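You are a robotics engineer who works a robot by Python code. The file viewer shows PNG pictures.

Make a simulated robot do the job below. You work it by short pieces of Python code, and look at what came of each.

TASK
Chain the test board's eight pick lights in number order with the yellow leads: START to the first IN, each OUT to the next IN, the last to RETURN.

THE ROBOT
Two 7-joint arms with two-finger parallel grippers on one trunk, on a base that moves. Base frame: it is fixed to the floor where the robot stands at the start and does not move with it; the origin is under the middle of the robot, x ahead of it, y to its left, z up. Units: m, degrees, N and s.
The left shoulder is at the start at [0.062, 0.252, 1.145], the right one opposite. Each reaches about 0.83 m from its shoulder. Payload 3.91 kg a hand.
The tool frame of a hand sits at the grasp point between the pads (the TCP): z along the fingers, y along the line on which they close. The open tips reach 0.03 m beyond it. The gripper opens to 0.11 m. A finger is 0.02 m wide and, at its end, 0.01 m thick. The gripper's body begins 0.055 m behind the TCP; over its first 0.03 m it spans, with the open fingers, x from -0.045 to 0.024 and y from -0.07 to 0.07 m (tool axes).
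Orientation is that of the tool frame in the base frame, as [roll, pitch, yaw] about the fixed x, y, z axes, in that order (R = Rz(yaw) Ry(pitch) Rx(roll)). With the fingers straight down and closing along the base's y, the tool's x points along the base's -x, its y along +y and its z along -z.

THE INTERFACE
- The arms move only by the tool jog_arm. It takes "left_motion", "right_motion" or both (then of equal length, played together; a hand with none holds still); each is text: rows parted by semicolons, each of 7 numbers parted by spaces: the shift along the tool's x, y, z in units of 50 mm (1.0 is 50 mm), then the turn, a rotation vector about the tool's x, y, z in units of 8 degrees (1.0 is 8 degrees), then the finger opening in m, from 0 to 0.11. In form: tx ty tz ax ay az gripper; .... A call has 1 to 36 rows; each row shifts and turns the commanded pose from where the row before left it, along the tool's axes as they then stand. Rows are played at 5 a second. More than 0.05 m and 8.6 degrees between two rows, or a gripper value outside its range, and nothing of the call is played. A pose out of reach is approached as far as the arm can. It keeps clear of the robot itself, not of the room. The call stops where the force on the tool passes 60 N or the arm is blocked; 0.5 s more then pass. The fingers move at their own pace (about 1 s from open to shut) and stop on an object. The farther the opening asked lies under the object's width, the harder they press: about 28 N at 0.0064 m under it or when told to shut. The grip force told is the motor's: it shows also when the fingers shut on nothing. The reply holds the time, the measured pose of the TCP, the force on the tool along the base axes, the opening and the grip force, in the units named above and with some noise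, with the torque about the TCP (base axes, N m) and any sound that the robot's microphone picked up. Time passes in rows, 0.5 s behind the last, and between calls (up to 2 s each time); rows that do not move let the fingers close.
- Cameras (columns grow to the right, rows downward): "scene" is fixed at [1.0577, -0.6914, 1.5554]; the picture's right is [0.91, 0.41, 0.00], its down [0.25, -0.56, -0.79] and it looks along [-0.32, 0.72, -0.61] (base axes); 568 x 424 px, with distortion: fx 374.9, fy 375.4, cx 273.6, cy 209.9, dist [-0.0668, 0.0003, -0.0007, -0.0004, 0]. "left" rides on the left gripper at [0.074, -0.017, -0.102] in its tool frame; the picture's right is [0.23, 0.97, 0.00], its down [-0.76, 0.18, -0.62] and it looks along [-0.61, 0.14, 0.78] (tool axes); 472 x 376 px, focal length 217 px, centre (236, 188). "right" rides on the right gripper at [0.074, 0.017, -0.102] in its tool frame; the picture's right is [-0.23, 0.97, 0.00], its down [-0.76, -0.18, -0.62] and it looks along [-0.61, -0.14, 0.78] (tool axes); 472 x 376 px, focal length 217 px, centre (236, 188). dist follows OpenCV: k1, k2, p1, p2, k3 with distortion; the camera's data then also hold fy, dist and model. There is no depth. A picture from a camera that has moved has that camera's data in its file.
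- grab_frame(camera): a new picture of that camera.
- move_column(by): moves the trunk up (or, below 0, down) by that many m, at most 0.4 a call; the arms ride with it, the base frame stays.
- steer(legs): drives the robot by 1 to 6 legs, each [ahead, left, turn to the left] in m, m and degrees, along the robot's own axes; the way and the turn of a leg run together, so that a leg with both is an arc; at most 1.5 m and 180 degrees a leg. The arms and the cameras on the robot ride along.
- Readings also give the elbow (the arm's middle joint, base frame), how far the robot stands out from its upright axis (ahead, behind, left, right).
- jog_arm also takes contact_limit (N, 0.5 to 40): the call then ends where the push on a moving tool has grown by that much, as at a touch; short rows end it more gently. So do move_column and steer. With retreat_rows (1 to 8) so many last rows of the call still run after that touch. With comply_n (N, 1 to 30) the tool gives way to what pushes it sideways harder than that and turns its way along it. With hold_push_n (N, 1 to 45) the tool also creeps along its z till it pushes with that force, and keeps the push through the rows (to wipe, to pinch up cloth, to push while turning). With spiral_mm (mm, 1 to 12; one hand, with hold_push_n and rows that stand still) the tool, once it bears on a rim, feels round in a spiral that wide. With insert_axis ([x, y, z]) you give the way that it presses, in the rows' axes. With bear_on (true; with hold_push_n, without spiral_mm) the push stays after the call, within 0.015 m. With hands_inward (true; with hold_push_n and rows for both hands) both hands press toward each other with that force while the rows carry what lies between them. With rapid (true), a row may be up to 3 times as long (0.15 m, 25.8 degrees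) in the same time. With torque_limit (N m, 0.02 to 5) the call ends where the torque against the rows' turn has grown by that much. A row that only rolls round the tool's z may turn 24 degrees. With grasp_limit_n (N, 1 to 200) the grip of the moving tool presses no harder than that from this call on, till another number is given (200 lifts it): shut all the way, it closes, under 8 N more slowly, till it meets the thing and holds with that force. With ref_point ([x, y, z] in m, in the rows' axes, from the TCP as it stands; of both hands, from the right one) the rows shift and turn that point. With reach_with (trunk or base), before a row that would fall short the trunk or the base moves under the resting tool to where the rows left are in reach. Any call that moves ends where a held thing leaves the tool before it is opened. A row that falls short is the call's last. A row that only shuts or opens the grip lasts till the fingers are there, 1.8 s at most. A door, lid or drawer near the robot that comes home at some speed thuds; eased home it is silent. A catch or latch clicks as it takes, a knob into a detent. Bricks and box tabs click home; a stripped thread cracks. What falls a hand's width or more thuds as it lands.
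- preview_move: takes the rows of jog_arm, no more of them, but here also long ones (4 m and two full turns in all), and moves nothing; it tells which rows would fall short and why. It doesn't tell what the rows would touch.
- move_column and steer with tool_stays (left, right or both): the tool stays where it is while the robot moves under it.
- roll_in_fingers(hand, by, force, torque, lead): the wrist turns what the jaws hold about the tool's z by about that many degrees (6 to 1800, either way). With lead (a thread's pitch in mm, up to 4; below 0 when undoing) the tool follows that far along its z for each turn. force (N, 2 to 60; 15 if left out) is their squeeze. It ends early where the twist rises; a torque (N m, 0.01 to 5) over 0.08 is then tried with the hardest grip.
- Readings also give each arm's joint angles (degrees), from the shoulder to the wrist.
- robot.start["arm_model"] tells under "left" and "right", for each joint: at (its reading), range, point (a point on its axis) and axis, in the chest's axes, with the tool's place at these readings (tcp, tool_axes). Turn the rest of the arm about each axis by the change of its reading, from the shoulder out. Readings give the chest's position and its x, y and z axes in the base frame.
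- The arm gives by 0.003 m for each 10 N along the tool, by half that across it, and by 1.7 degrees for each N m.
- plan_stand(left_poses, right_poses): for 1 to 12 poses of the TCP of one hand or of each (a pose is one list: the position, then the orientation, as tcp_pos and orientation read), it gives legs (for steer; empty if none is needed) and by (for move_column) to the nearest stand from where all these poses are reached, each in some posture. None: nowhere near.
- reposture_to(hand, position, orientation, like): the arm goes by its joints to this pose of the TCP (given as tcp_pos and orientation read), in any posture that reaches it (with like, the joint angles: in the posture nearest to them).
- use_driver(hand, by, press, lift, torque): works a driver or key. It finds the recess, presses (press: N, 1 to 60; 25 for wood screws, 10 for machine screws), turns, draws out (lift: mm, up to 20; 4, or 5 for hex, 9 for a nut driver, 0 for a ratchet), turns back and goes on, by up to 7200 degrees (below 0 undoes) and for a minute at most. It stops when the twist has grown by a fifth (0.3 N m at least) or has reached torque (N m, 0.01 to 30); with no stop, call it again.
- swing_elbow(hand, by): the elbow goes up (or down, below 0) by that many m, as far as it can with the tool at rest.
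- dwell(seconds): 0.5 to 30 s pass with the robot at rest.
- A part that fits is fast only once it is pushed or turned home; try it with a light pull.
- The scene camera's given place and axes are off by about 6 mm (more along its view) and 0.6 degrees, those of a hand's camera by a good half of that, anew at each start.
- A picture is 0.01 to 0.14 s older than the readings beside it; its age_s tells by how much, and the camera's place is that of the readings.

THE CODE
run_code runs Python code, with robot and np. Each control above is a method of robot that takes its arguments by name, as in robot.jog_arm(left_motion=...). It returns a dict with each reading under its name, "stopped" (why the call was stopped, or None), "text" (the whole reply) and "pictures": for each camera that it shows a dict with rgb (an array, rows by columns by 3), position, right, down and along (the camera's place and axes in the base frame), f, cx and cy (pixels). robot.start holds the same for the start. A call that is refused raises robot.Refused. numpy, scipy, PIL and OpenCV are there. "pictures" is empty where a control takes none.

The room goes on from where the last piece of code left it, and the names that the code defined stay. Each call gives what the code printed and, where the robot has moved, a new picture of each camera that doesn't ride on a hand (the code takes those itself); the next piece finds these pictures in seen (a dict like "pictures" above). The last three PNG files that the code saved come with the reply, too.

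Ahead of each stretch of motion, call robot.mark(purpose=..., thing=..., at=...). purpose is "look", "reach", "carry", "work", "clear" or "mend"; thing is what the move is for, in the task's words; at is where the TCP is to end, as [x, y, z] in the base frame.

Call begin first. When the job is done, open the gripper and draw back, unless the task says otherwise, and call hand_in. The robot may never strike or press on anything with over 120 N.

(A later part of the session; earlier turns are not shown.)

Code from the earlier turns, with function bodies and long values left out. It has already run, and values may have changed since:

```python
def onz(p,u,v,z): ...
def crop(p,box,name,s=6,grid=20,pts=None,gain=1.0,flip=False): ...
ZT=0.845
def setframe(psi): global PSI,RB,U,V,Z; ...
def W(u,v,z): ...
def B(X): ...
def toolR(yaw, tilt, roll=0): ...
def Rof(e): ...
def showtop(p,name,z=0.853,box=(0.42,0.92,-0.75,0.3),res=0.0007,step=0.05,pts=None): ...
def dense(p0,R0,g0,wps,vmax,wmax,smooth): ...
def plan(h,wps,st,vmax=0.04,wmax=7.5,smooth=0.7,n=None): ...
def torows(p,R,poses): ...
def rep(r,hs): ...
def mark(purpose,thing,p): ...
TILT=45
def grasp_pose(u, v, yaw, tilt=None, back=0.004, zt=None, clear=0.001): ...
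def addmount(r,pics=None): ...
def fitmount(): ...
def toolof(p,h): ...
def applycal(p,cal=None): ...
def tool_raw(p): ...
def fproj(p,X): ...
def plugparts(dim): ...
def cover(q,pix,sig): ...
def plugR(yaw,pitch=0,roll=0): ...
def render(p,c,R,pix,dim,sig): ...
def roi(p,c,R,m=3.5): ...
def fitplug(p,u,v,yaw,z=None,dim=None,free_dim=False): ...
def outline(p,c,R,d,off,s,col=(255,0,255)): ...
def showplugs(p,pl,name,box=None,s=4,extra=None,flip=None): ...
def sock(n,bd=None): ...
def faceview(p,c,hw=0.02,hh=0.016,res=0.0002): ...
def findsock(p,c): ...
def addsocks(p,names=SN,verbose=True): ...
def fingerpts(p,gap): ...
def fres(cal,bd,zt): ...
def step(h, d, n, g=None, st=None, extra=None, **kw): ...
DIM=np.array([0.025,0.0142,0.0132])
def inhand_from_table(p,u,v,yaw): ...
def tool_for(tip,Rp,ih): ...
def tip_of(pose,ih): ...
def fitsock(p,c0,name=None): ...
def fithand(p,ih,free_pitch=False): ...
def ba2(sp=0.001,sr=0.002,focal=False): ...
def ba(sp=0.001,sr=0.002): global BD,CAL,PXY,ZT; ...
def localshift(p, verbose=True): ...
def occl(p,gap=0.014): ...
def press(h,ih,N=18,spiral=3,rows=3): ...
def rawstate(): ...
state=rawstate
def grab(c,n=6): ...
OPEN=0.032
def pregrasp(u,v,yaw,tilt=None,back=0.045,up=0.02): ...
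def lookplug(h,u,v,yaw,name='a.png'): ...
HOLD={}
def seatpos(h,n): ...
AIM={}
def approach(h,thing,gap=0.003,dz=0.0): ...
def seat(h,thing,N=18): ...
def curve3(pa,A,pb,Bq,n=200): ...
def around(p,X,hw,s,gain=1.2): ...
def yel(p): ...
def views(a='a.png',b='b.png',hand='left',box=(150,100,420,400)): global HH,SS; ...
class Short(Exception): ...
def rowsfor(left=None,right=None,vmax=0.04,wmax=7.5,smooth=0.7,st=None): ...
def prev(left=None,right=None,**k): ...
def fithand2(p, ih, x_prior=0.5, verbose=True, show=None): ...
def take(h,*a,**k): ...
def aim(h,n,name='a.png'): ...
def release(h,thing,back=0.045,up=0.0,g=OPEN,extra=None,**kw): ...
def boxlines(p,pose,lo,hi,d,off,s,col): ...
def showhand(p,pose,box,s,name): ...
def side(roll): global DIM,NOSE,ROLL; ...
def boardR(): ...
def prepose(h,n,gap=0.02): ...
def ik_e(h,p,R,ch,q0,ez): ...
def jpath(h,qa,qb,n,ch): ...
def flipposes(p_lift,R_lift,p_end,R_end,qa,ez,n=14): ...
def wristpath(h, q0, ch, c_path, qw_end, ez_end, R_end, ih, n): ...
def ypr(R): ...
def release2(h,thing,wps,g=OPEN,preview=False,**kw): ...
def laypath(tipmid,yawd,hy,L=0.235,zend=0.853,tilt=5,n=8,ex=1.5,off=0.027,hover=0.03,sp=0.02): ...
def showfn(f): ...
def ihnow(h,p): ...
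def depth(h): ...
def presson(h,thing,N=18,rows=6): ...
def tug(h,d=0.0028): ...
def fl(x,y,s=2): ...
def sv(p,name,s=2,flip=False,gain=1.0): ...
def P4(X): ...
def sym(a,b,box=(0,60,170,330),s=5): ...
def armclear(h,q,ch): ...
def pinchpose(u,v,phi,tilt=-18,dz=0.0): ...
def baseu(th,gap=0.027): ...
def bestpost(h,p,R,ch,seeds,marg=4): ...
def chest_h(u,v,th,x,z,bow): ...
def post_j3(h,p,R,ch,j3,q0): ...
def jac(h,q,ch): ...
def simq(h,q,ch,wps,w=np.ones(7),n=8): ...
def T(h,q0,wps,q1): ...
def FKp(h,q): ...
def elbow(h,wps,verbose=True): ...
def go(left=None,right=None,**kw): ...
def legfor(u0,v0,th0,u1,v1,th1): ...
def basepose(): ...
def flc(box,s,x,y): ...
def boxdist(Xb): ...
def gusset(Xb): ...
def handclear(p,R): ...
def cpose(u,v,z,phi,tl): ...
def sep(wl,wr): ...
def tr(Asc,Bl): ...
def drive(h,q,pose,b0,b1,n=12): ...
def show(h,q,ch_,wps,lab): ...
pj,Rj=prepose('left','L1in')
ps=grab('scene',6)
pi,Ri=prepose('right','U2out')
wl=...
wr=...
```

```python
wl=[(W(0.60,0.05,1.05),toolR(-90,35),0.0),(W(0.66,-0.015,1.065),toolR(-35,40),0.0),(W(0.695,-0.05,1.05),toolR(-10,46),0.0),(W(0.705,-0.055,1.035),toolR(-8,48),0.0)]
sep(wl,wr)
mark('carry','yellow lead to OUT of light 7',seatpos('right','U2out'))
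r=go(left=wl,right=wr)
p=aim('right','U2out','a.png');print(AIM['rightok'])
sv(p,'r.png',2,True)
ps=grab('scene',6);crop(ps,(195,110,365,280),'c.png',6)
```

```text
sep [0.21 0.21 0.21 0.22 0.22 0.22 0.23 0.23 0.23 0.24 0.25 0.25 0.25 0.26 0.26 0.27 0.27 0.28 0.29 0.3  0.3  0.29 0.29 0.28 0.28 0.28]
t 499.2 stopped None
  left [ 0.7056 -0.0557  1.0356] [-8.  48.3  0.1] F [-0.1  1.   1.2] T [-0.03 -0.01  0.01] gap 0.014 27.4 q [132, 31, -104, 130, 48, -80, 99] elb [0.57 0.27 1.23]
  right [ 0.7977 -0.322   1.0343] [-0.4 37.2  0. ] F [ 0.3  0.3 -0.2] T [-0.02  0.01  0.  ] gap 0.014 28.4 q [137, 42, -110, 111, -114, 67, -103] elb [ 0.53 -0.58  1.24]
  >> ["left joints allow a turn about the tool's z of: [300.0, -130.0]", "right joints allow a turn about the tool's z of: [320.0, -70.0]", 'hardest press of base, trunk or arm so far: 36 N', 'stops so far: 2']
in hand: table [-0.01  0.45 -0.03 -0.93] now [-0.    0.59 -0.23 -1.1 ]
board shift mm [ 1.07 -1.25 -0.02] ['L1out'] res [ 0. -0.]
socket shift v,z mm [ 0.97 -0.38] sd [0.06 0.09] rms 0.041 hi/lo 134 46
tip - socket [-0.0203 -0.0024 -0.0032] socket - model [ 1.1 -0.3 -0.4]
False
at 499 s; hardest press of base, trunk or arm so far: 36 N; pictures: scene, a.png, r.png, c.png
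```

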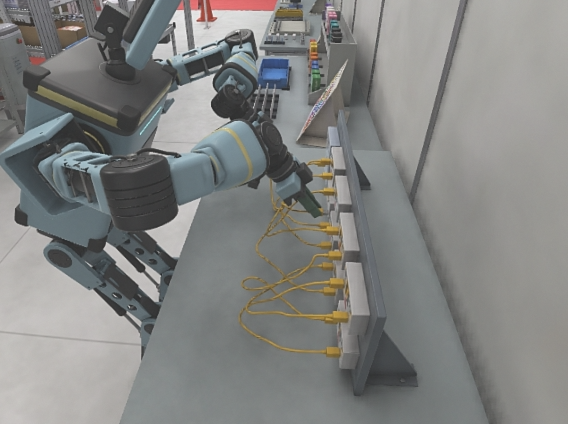

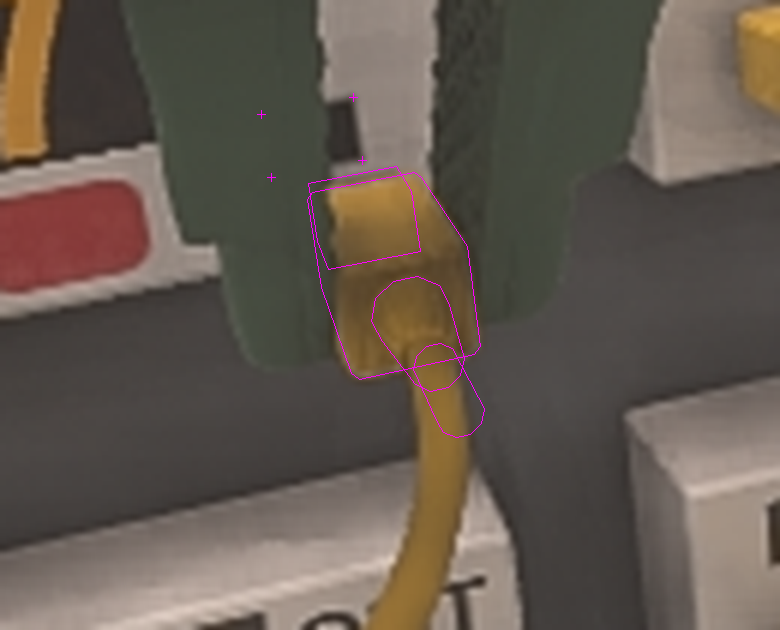

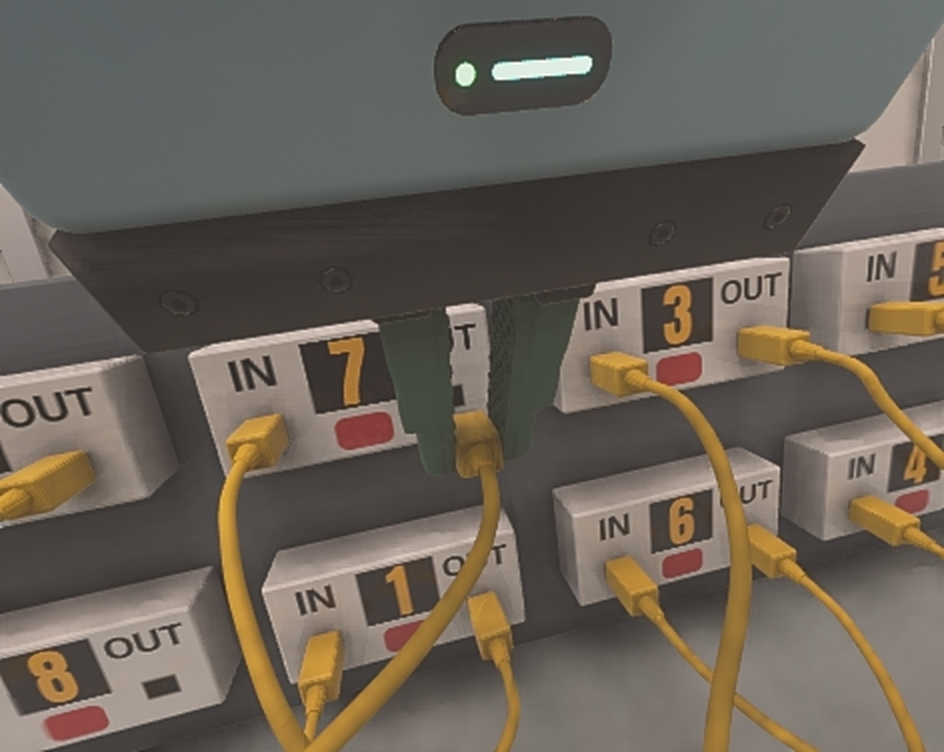

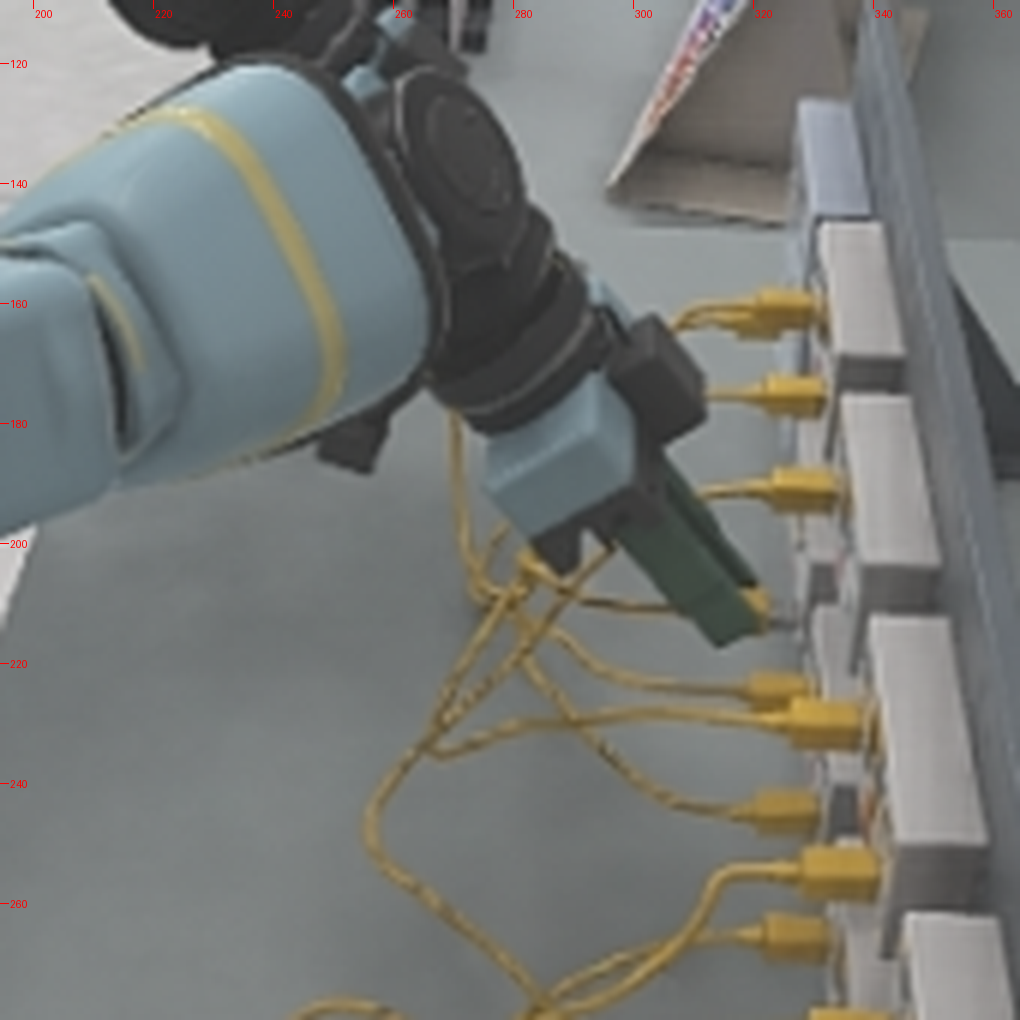

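```python
e=approach('right','yellow lead into OUT of light 7')
if np.hypot(e[1],e[2])<0.002:
    ok=seat('right','yellow lead into OUT of light 7');print('ok',ok)
p=grab('right',4);sv(p,'r.png',2,True)
```

```text
t 500.5 stopped None
  right [ 0.8133 -0.3184  1.0389] [-0.4 37.2 -0. ] F [-0.5 -0.   0.1] T [0.01 0.03 0.01] gap 0.014 27.9 q [137, 40, -110, 107, -113, 66, -105] elb [ 0.53 -0.58  1.24]
  >> ["right joints allow a turn about the tool's z of: [320.0, -70.0]", 'hardest press of base, trunk or arm so far: 36 N', 'stops so far: 2']
tip - socket [-0.0033 -0.0002  0.0011]
t 505.6 stopped stopped in row 3 (right hand): it sank and bears again, or is held from two sides; the commanded pose is now the measured one
  right [ 0.8271 -0.3194  1.0407] [-0.5 33.9 -0.4] F [-3.4 -0.1  2. ] T [-0.02 -0.06  0.01] gap 0.014 27.7 q [136, 38, -109, 101, -107, 67, -111] elb [ 0.54 -0.57  1.24]
  >> ["right joints allow a turn about the tool's z of: [320.0, -60.0]", 'the right tool went since the first touch: [0.0063, 0.0029, 0.0017]', 'heard: snap', 'hardest press of base, trunk or arm so far: 36 N', 'stops so far: 2', 'stopped in row 3 (right hand): it sank and bears again, or is held from two sides; the commanded pose is now the measured one']
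seated tip - socket [ 0.0097 -0.0019  0.0012]
t 507.0 stopped None
  right [ 0.8269 -0.3195  1.0405] [-0.7 34.4 -0.5] F [ 2.9 -1.1  2.7] T [ 0.02 -0.21 -0.01] gap 0.014 28.3 q [136, 38, -109, 102, -108, 67, -110] elb [ 0.54 -0.57  1.24]
  >> ["right joints allow a turn about the tool's z of: [320.0, -60.0]", 'hardest press of base, trunk or arm so far: 36 N', 'stops so far: 2']
after pull [ 0.0102 -0.0013  0.0008]
ok True
at 507 s; hardest press of base, trunk or arm so far: 36 N; pictures: scene, r.png
```

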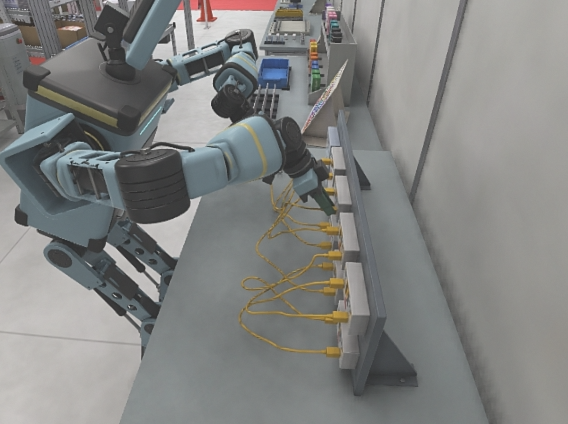

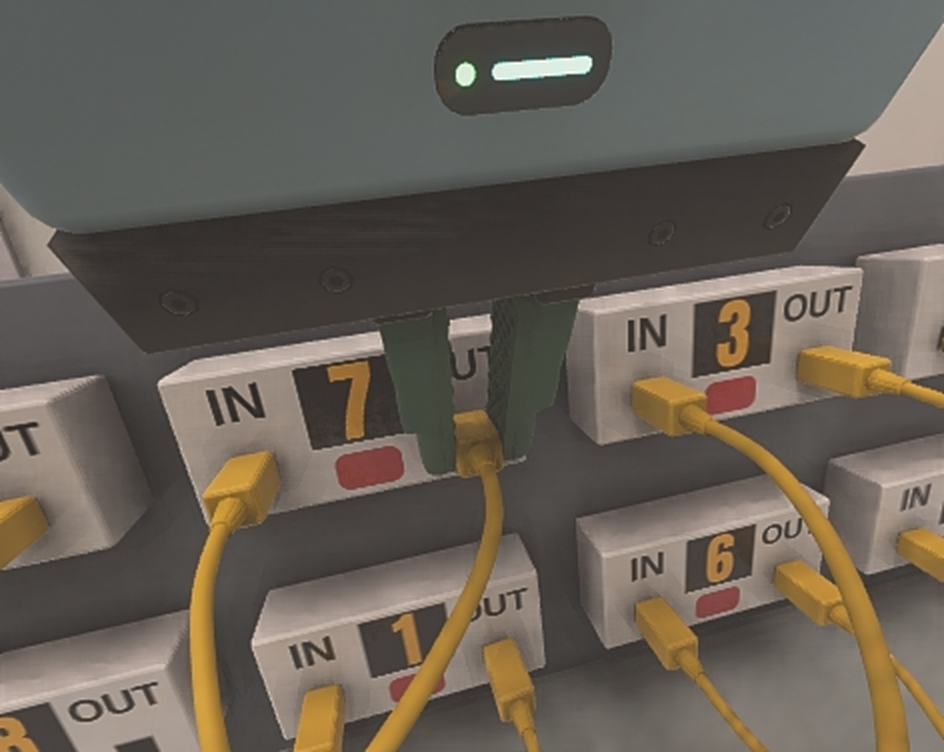

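```python
p0,R0=state()['right']
wps=[(p0-R0[:,2]*0.04+Z*0.005,R0,OPEN,0.02),(W(0.74,-0.35,1.11),toolR(12,33),OPEN),(W(0.65,-0.39,1.11),toolR(35,30),OPEN)]
elbow('right',wps)
r=release2('right','yellow lead in OUT of light 7',wps)
pr=grab('right',6);pl=grab('left',6);sv(pr,'r.png',2,True);sv(pl,'l.png',2,True)
ps=grab('scene',6);crop(ps,(215,110,365,260),'c.png',7)
```

```text
forecast right lowest elbow over bench 1.22 end q [148, 71, -101, 130, -81, 71, -155] elbow [ 0.39 -0.69  1.22]
t 509.9 stopped None
  right [ 0.6497 -0.3904  1.1117] [35.3 29.8  0.3] F [ 0.4 -0.3 -0.3] T [-0.01 -0.01  0.02] gap 0.0321 0.0 q [148, 71, -101, 129, -81, 72, -156] elb [ 0.39 -0.69  1.22]
  >> ["right joints allow a turn about the tool's z of: [320.0, -10.0]", 'hardest press of base, trunk or arm so far: 36 N', 'stops so far: 2']
at 510 s; hardest press of base, trunk or arm so far: 36 N; pictures: scene, r.png, l.png, c.png
```

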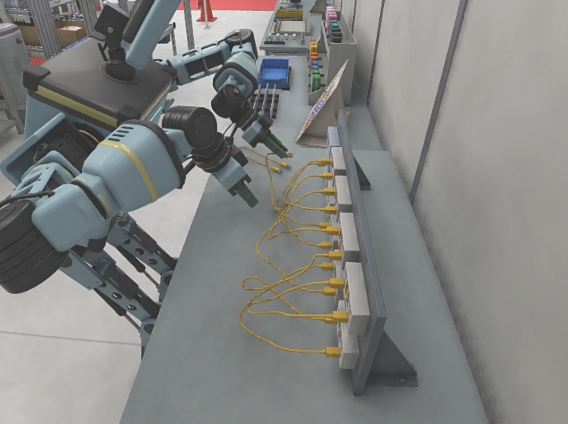

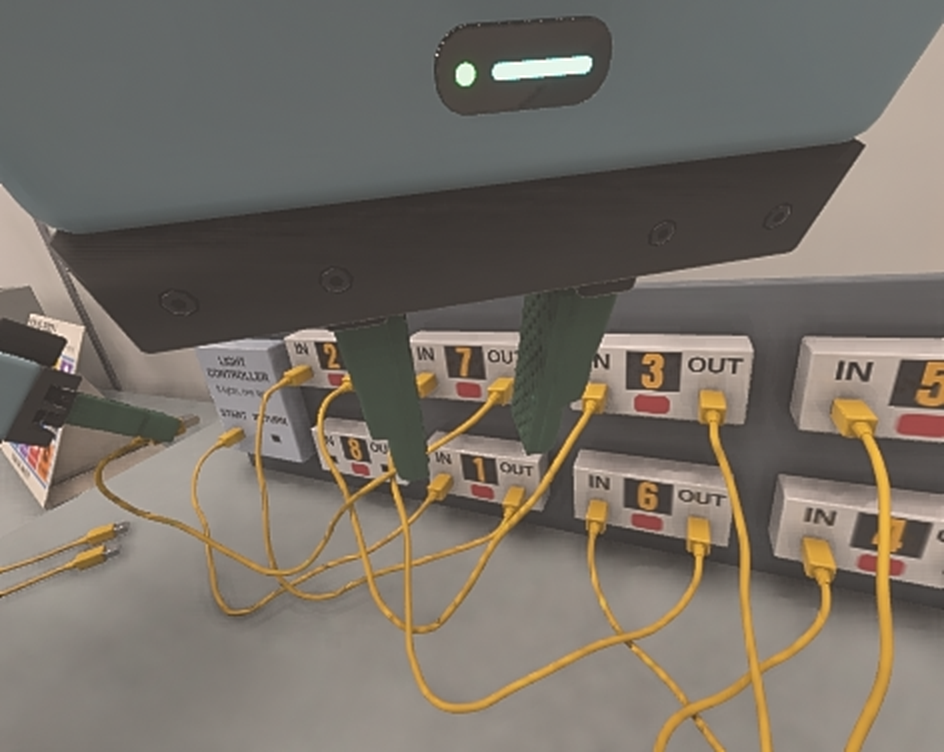

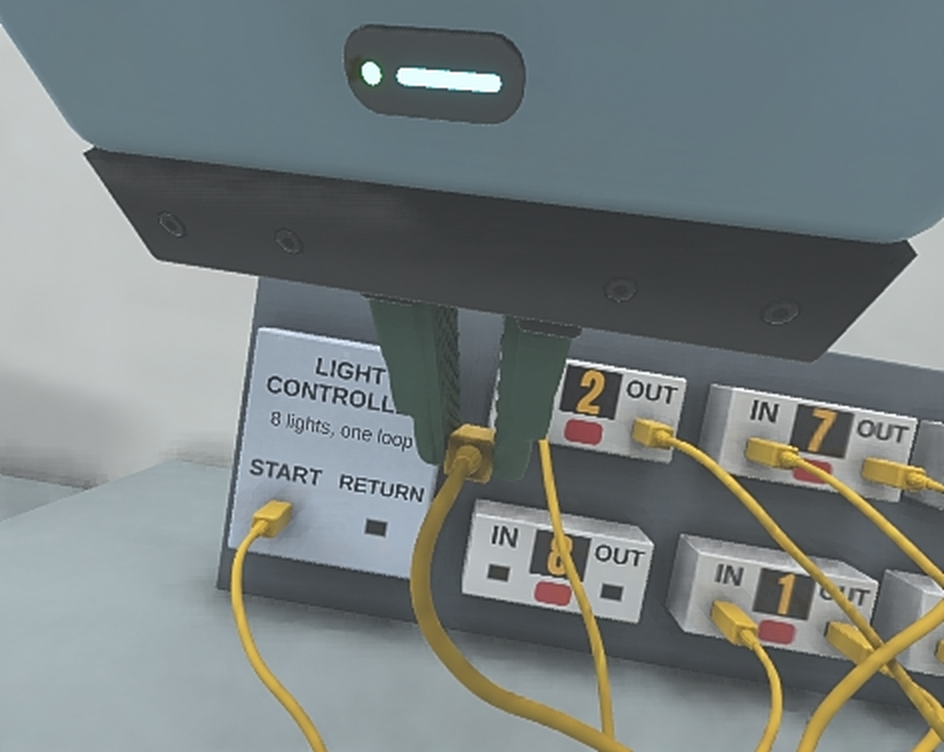

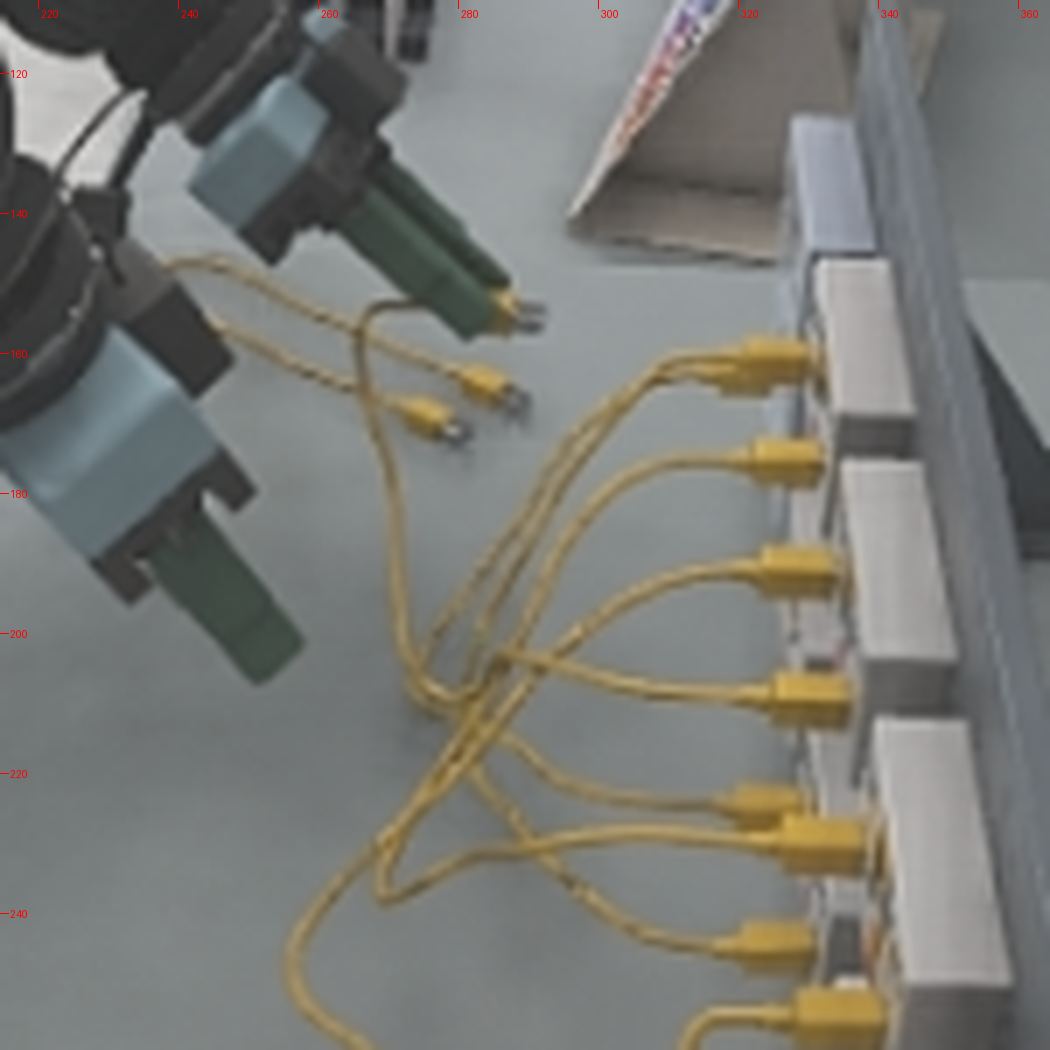

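```python
def c3(pa,A,pb,Bq): 
    return curve3(pa,[fl(*a) for a in A],pb,[fl(*b) for b in Bq])
print('link2 up',c3(pl,[(545,445),(555,500),(570,560),(590,620),(603,680),(607,725)],pr,[(285,380),(265,395),(258,430),(260,480),(268,530),(275,570),(300,595),(330,597)]))
print('link1 left',c3(pl,[(250,535),(238,570),(240,620),(260,665),(295,712),(318,748)],pr,[(222,440),(200,460),(194,490),(203,525),(212,570),(220,605),(240,612),(280,588)]))
print('link3 up',c3(pl,[(672,440),(720,475),(770,530),(820,585),(870,635),(910,690)],pr,[(340,387),(322,410),(322,445),(345,490),(360,540),(375,595),(400,625),(430,628)]))
print('C',c3(pl,[(455,480),(425,530),(418,590),(440,650),(490,695),(560,720),(620,748)],pr,[(140,440),(105,462),(100,485),(130,512),(190,532),(240,563),(280,573),(320,550),(335,515)]))
print('C right',c3(pl,[(805,745),(840,690),(880,650),(930,615)],pr,[(280,573),(320,550),(335,515),(360,490),(390,475),(440,445),(490,402)]))
print('link1 right',c3(pl,[(755,642),(772,670),(776,710),(768,745)],pr,[(432,497),(415,520),(380,545),(330,563),(280,588),(240,612)]))
```

```text
link2 up [[[0.794, -0.096, 1.007]], [[0.776, -0.102, 0.987]], [[0.763, -0.109, 0.966]], [[0.751, -0.118, 0.948]], [[0.743, -0.124, 0.93]], [[0.738, -0.127, 0.916]]]
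link1 left [[[0.823, 0.056, 0.922]], [[0.795, 0.047, 0.918]], [[0.776, 0.034, 0.905]], [[0.762, 0.016, 0.896]], [[0.749, -0.006, 0.89]], [[0.741, -0.019, 0.884]]]
link3 up [[[0.818, -0.17, 1.018]], [[0.784, -0.179, 1.009]], [[0.764, -0.192, 0.993]], [[0.755, -0.21, 0.977]], [[0.745, -0.225, 0.964]], [[0.736, -0.235, 0.951]]]
C [[[0.696, -0.055, 1.013]], [[0.681, -0.049, 1.005]], [[0.674, -0.05, 0.994]], [[0.676, -0.058, 0.979]], [[0.677, -0.071, 0.969], [0.833, -0.098, 0.842]], [[0.683, -0.09, 0.961], [0.796, -0.13, 0.865]], [[0.689, -0.109, 0.951], [0.77, -0.15, 0.878]]]
C right [[[0.733, -0.198, 0.925]], [[0.737, -0.21, 0.945]], [[0.74, -0.225, 0.961]], [[0.741, -0.242, 0.977]]]
link1 right [[[0.826, -0.244, 0.907]], [[0.808, -0.242, 0.904]], [[0.786, -0.23, 0.898]], [[0.771, -0.217, 0.892]]]
at 510 s; hardest press of base, trunk or arm so far: 36 N; pictures: none, as the robot has not moved
```

```python
pj,Rj=prepose('left','L1in'); pj=pj-Z*0.003
wl=[(W(0.73,-0.06,0.975),toolR(-3,50),0.0,0.03),(W(0.767,-0.076,0.933),Rj,0.0,0.02),(pj,Rj,0.0,0.012)]
elbow('left',wl);print(prev(wl))
mark('carry','yellow lead to IN of light 8',seatpos('left','L1in'))
r=go(left=wl)
p=aim('left','L1in','a.png');print(AIM['leftok'])
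sv(p,'l.png',2,True)
pr=grab('right',6);crop(pr,(236,20,472,230),'r.png',4,flip=True)
```

```text
forecast left lowest elbow over bench 1.15 end q [118, 18, -112, 105, 35, -75, 105] elbow [0.6  0.19 1.15]
(11, 'every row is in reach')
t 512.5 stopped None
  left [ 0.7924 -0.0908  0.9213] [-0.4 50.1  0. ] F [ 0.7 -0.6 -0.2] T [-0.02 -0.03  0.01] gap 0.014 28.0 q [117, 18, -111, 105, 34, -75, 104] elb [0.6  0.19 1.15]
  >> ["left joints allow a turn about the tool's z of: [310.0, -150.0]", 'hardest press of base, trunk or arm so far: 36 N', 'stops so far: 2']
in hand: table [-0.01 -0.25  0.46 -2.54] now [-0.01 -0.29  0.12 -2.24]
  table reference replaced
board shift mm [-0.19  0.38  0.12] ['RETURN'] res [-0. -0.]
socket shift v,z mm [ 0.28 -0.15] sd [0.08 0.08] rms 0.043 hi/lo 144 52
tip - socket [-0.0193  0.0016 -0.0041] socket - model [-0.2  0.7 -0. ]
True
at 513 s; hardest press of base, trunk or arm so far: 36 N; pictures: scene, a.png, l.png, r.png
```

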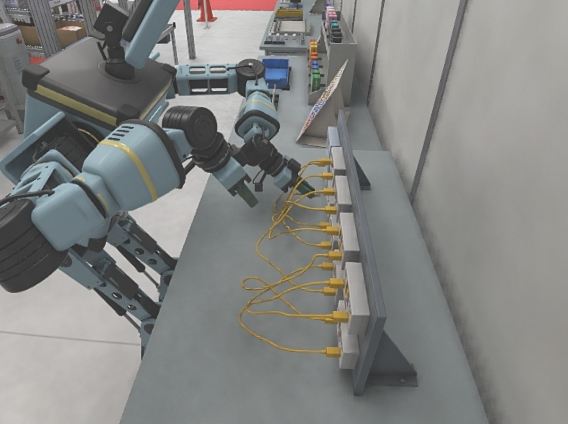

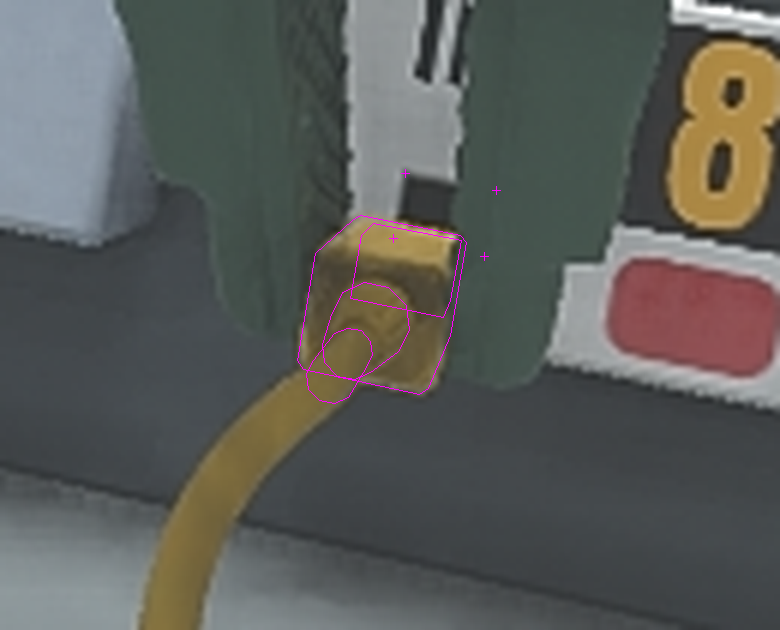

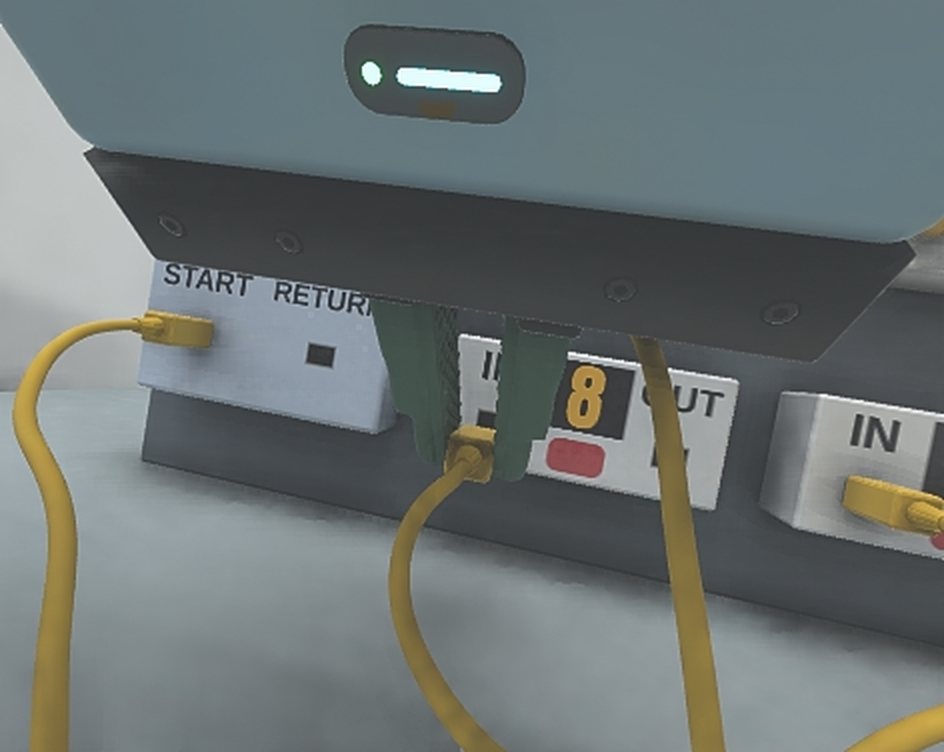

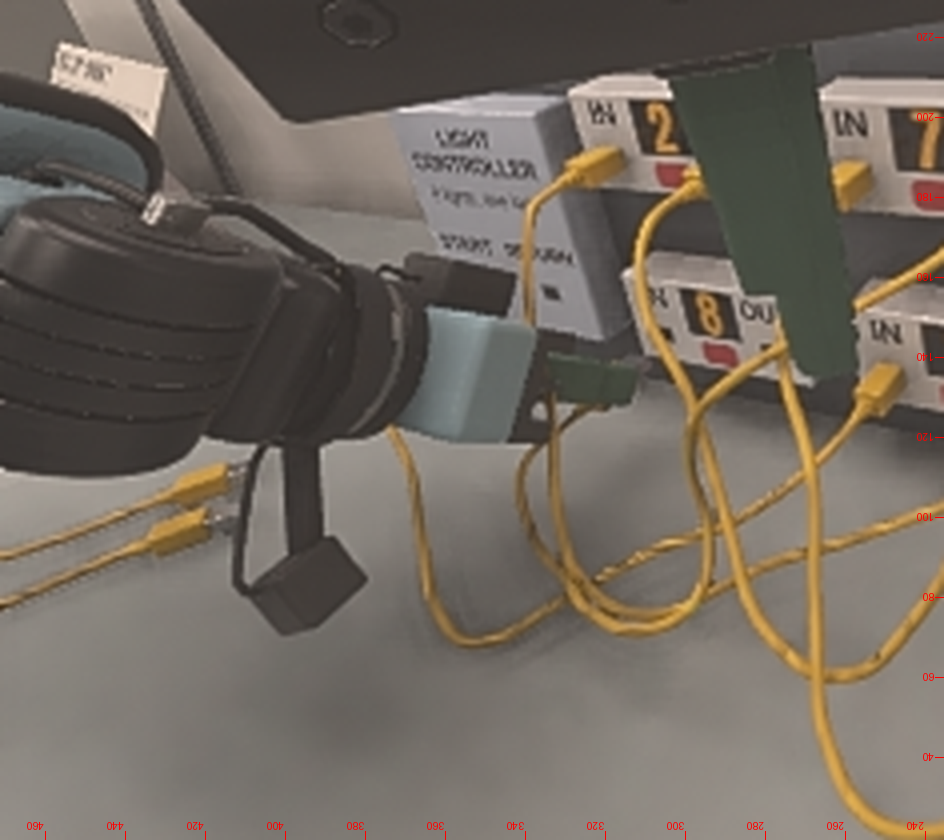

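```python
e=approach('left','yellow lead into IN of light 8')
if np.hypot(e[1],e[2])<0.002:
    ok=seat('left','yellow lead into IN of light 8');print('ok',ok)
p=grab('left',4);sv(p,'l.png',2,True)
pr=grab('right',6);crop(pr,(236,20,472,230),'r.png',4,flip=True)
```

```text
t 513.6 stopped None
  left [ 0.8103 -0.0932  0.9275] [ 0.  48.3 -0.1] F [-1.7  0.5 -1.4] T [ 0.02 -0.09 -0.01] gap 0.014 28.0 q [119, 17, -110, 101, 38, -72, 101] elb [0.61 0.19 1.16]
  >> ["left joints allow a turn about the tool's z of: [300.0, -150.0]", 'hardest press of base, trunk or arm so far: 36 N', 'stops so far: 2']
tip - socket [-0.0026 -0.0006  0.0004]
t 517.1 stopped stopped in row 3 (left hand): it sank and bears again, or is held from two sides; the commanded pose is now the measured one
  left [ 0.8234 -0.0936  0.928 ] [ 0.3 48.   0.8] F [-0.2 -1.1  0.4] T [-0.01 -0.18 -0.03] gap 0.014 27.5 q [118, 16, -109, 97, 39, -72, 98] elb [0.61 0.19 1.15]
  >> ["left joints allow a turn about the tool's z of: [300.0, -150.0]", 'the left tool went since the first touch: [0.0081, 0.0026, 0.0002]', 'heard: snap', 'hardest press of base, trunk or arm so far: 36 N', 'stops so far: 2', 'stopped in row 3 (left hand): it sank and bears again, or is held from two sides; the commanded pose is now the measured one']
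seated tip - socket [0.0103 0.0002 0.0006]
t 518.1 stopped None
  left [ 0.8233 -0.0936  0.9281] [ 0.2 48.   0.7] F [ 6.7 -0.7  0.2] T [ 0.04 -0.29 -0.05] gap 0.014 28.0 q [118, 16, -109, 98, 39, -72, 98] elb [0.61 0.19 1.15]
  >> ["left joints allow a turn about the tool's z of: [300.0, -150.0]", 'hardest press of base, trunk or arm so far: 36 N', 'stops so far: 2']
after pull [0.0102 0.0001 0.0006]
ok True
at 518 s; hardest press of base, trunk or arm so far: 36 N; pictures: scene, l.png, r.png
```

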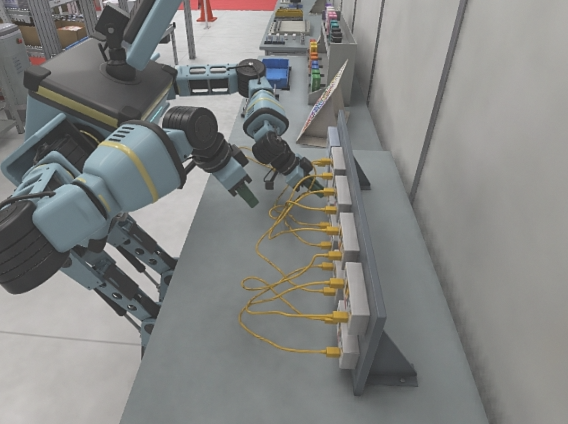

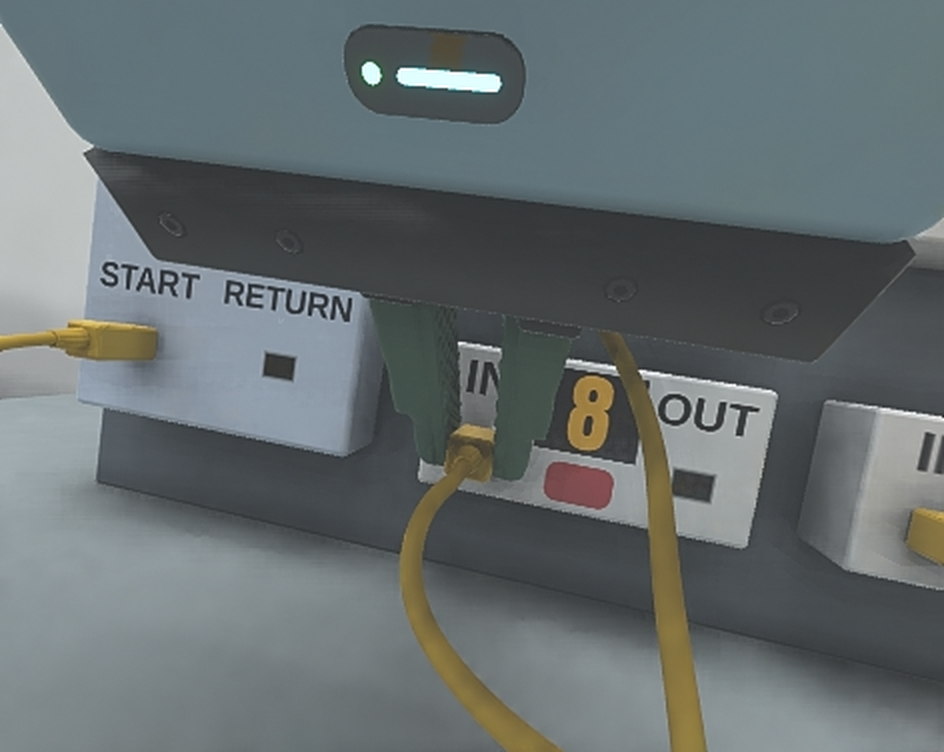

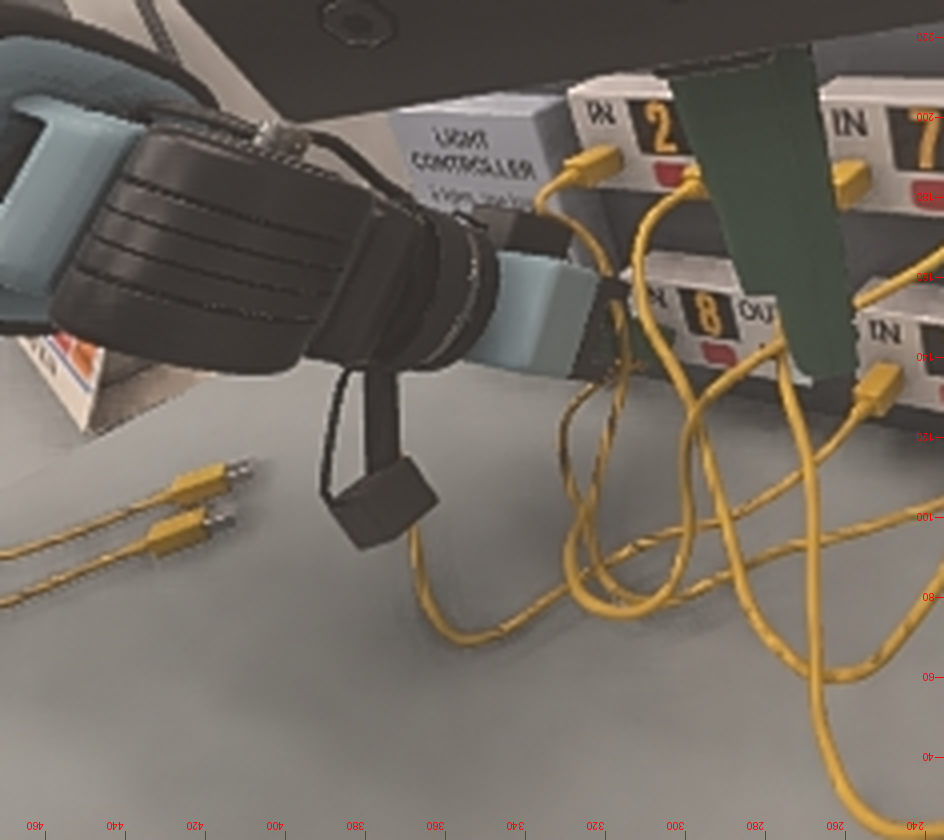

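```python
pr=grab('right',8)
for nm,g in (('A1',(0.722,0.161,-39)),('A2',(0.694,0.128,-39))):
    try:
        x,e=fitplug(pr,*g);print(nm,x,e)
    except Exception as ex: print(nm,ex)
def px(x,y,box=(236,20,472,230),s=4): return (box[2]-x/s-0.5, box[3]-y/s-0.5)
print('A1 body',B(onz(pr,*px(200,483),ZT+0.007)),'tip',B(onz(pr,*px(250,465),ZT+0.007)))
print('A2 body',B(onz(pr,*px(178,531),ZT+0.007)),'tip',B(onz(pr,*px(232,518),ZT+0.007)))
showplugs(pr,[(W(0.722,0.161,ZT+DIM[2]/2),plugR(-39)),(W(0.694,0.128,ZT+DIM[2]/2),plugR(-39))],'a.png',s=8)
print(TILT)
pre,Rg,pg=pregrasp(0.694,0.128,-39,40)
p0,R0=state()['left']
wps=[(p0-R0[:,2]*0.045+Z*0.003,R0,OPEN,0.02),(W(0.735,-0.045,1.0),toolR(-8,45),OPEN),(W(0.66,0.10,0.97),toolR(-32,40),OPEN),(pre,Rg,OPEN,0.02)]
print(B(pre));elbow('left',wps);release2('left','x',wps,preview=True)
```

```text
A1 [ 0.7195  0.1601 31.8509] 0.434
A2 [  0.6969   0.1322 -34.2291] 0.277
A1 body [0.7241 0.1672 0.8469] tip [0.7443 0.1525 0.8469]
A2 body [0.6959 0.1325 0.8469] tip [0.7124 0.1111 0.8469]
45
[0.6578 0.1573 0.9248]
  forecast left lowest elbow over bench 1.16 end q [132, 81, -124, 132, 66, -37, 20] elbow [0.36 0.45 1.15]
16 every row is in reach
at 518 s; hardest press of base, trunk or arm so far: 36 N; pictures: scene, a.png
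```

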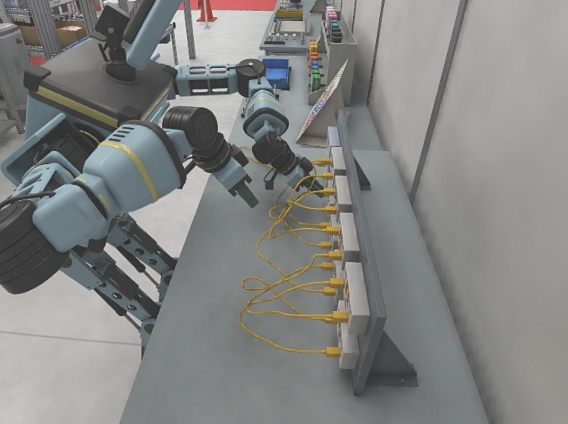

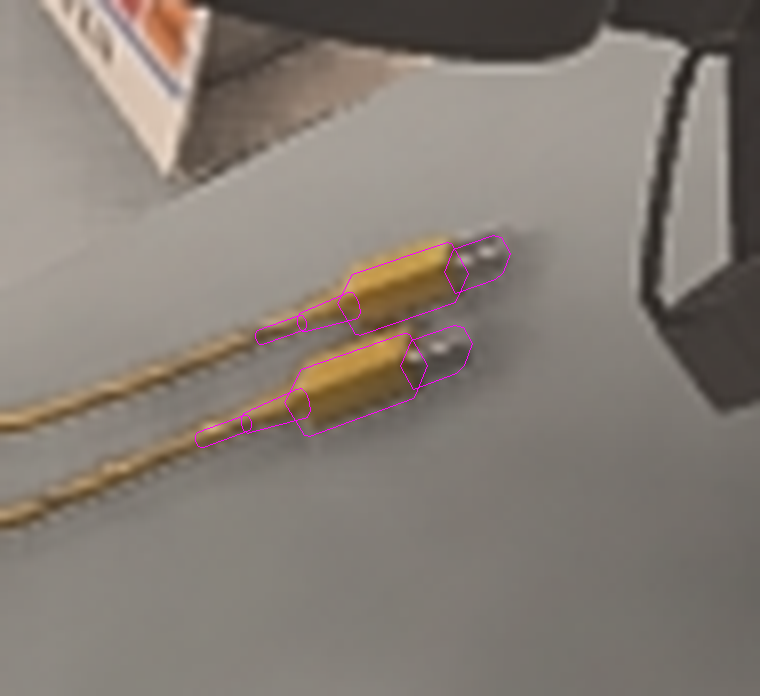

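```python
pre,Rg,pg=pregrasp(0.695,0.130,-39,40)
wps=[(p0-R0[:,2]*0.045+Z*0.003,R0,OPEN,0.02),(W(0.735,-0.045,1.0),toolR(-8,45),OPEN)]
wps2=[(W(0.66,0.10,0.97),toolR(-32,40),OPEN),(pre,Rg,OPEN,0.02)]
r=release2('left','yellow lead in IN of light 8, on to the last lead',wps+wps2)
p,x,e=lookplug('left',0.695,0.130,-39)
sv(p,'l.png',2,True)
pr=grab('right',6);crop(pr,(236,20,472,230),'r.png',4,flip=True)
```

```text
t 522.7 stopped None
  left [0.656  0.1582 0.9271] [-38.7  39.5  -0.4] F [ 0.7  0.4 -0.2] T [-0.03 -0.02  0.  ] gap 0.0319 0.1 q [126, 82, -118, 132, 67, -38, 20] elb [0.35 0.45 1.15]
  >> ["left joints allow a turn about the tool's z of: [190.0, -150.0]", 'hardest press of base, trunk or arm so far: 36 N', 'stops so far: 2']
plug [  0.6968   0.1282 -39.4082] rms 0.061 shift mm [ 1.8 -1.8]
at 523 s; hardest press of base, trunk or arm so far: 36 N; pictures: scene, a.png, l.png, r.png
```

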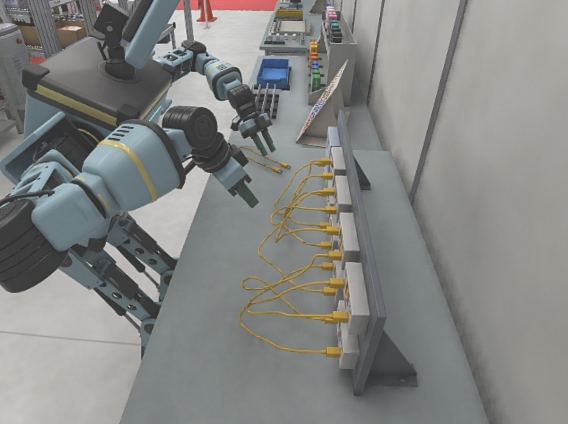

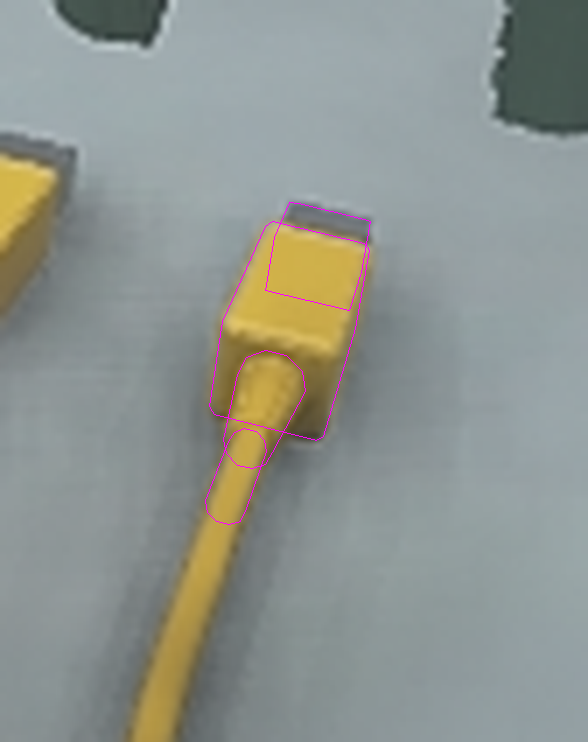

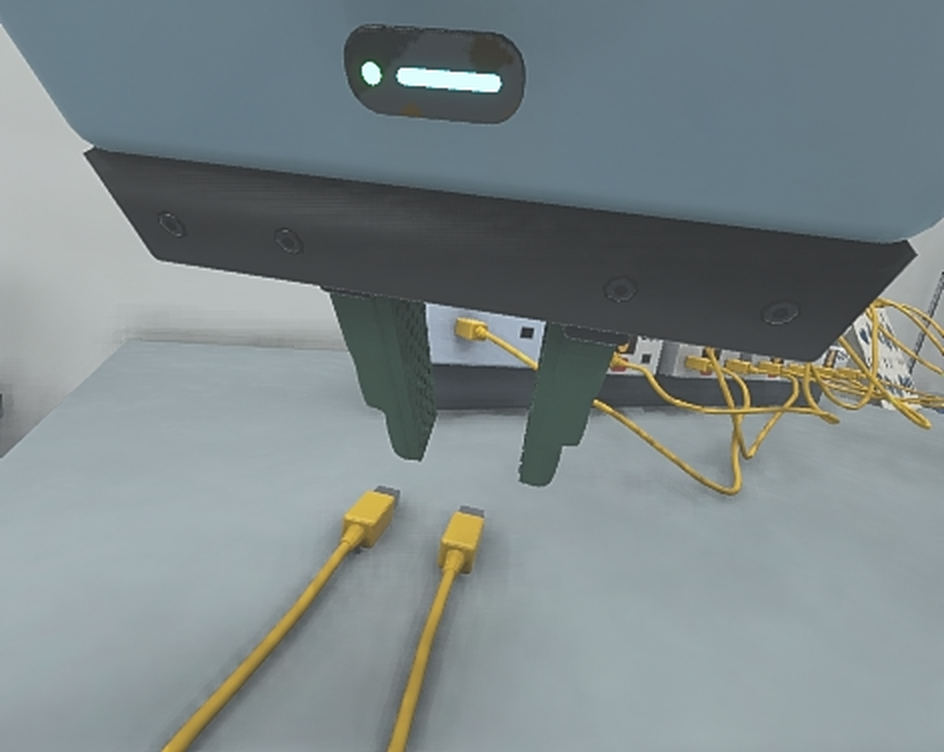

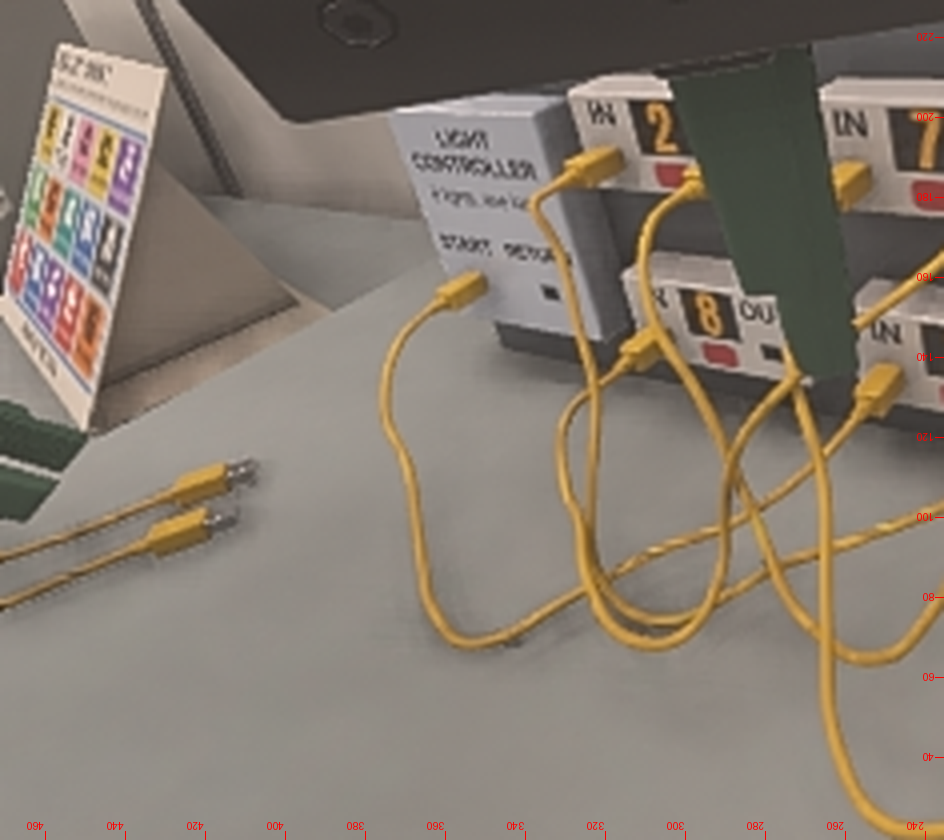

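```python
x1,e1=fitplug(p,0.724,0.162,-39);print('A1',x1,e1)
ih=take('left',x,'last yellow lead (plug for RETURN)',tilt=40,back=0.005,clear=0.001)
sv(HOLD['leftpic'],'l.png',2,True)
pj,Rj=prepose('left','RETURN');print(B(pj),ypr(Rj))
```

```text
A1 [  0.7249   0.1619 -39.4326] 0.057
t 525.0 stopped None
  left [0.6839 0.1401 0.8693] [-39.5  40.2   0.3] F [-0.2  0.3 -0.4] T [-0.02  0.01  0.  ] gap 0.0139 27.8 q [124, 72, -125, 125, 54, -29, 31] elb [0.41 0.43 1.15]
  >> ["left joints allow a turn about the tool's z of: [220.0, -150.0]", 'hardest press of base, trunk or arm so far: 36 N', 'stops so far: 2']
plug in tool [0.003  0.0004 0.0274] yaw -37.5134288286737 -39.6 0.093
ahead of tip corner mm 3.7 corner z 0.84
[ 0.7988 -0.0073  0.9418] [-0.3 40.2 -0. ]
at 525 s; hardest press of base, trunk or arm so far: 36 N; pictures: scene, a.png, l.png
```

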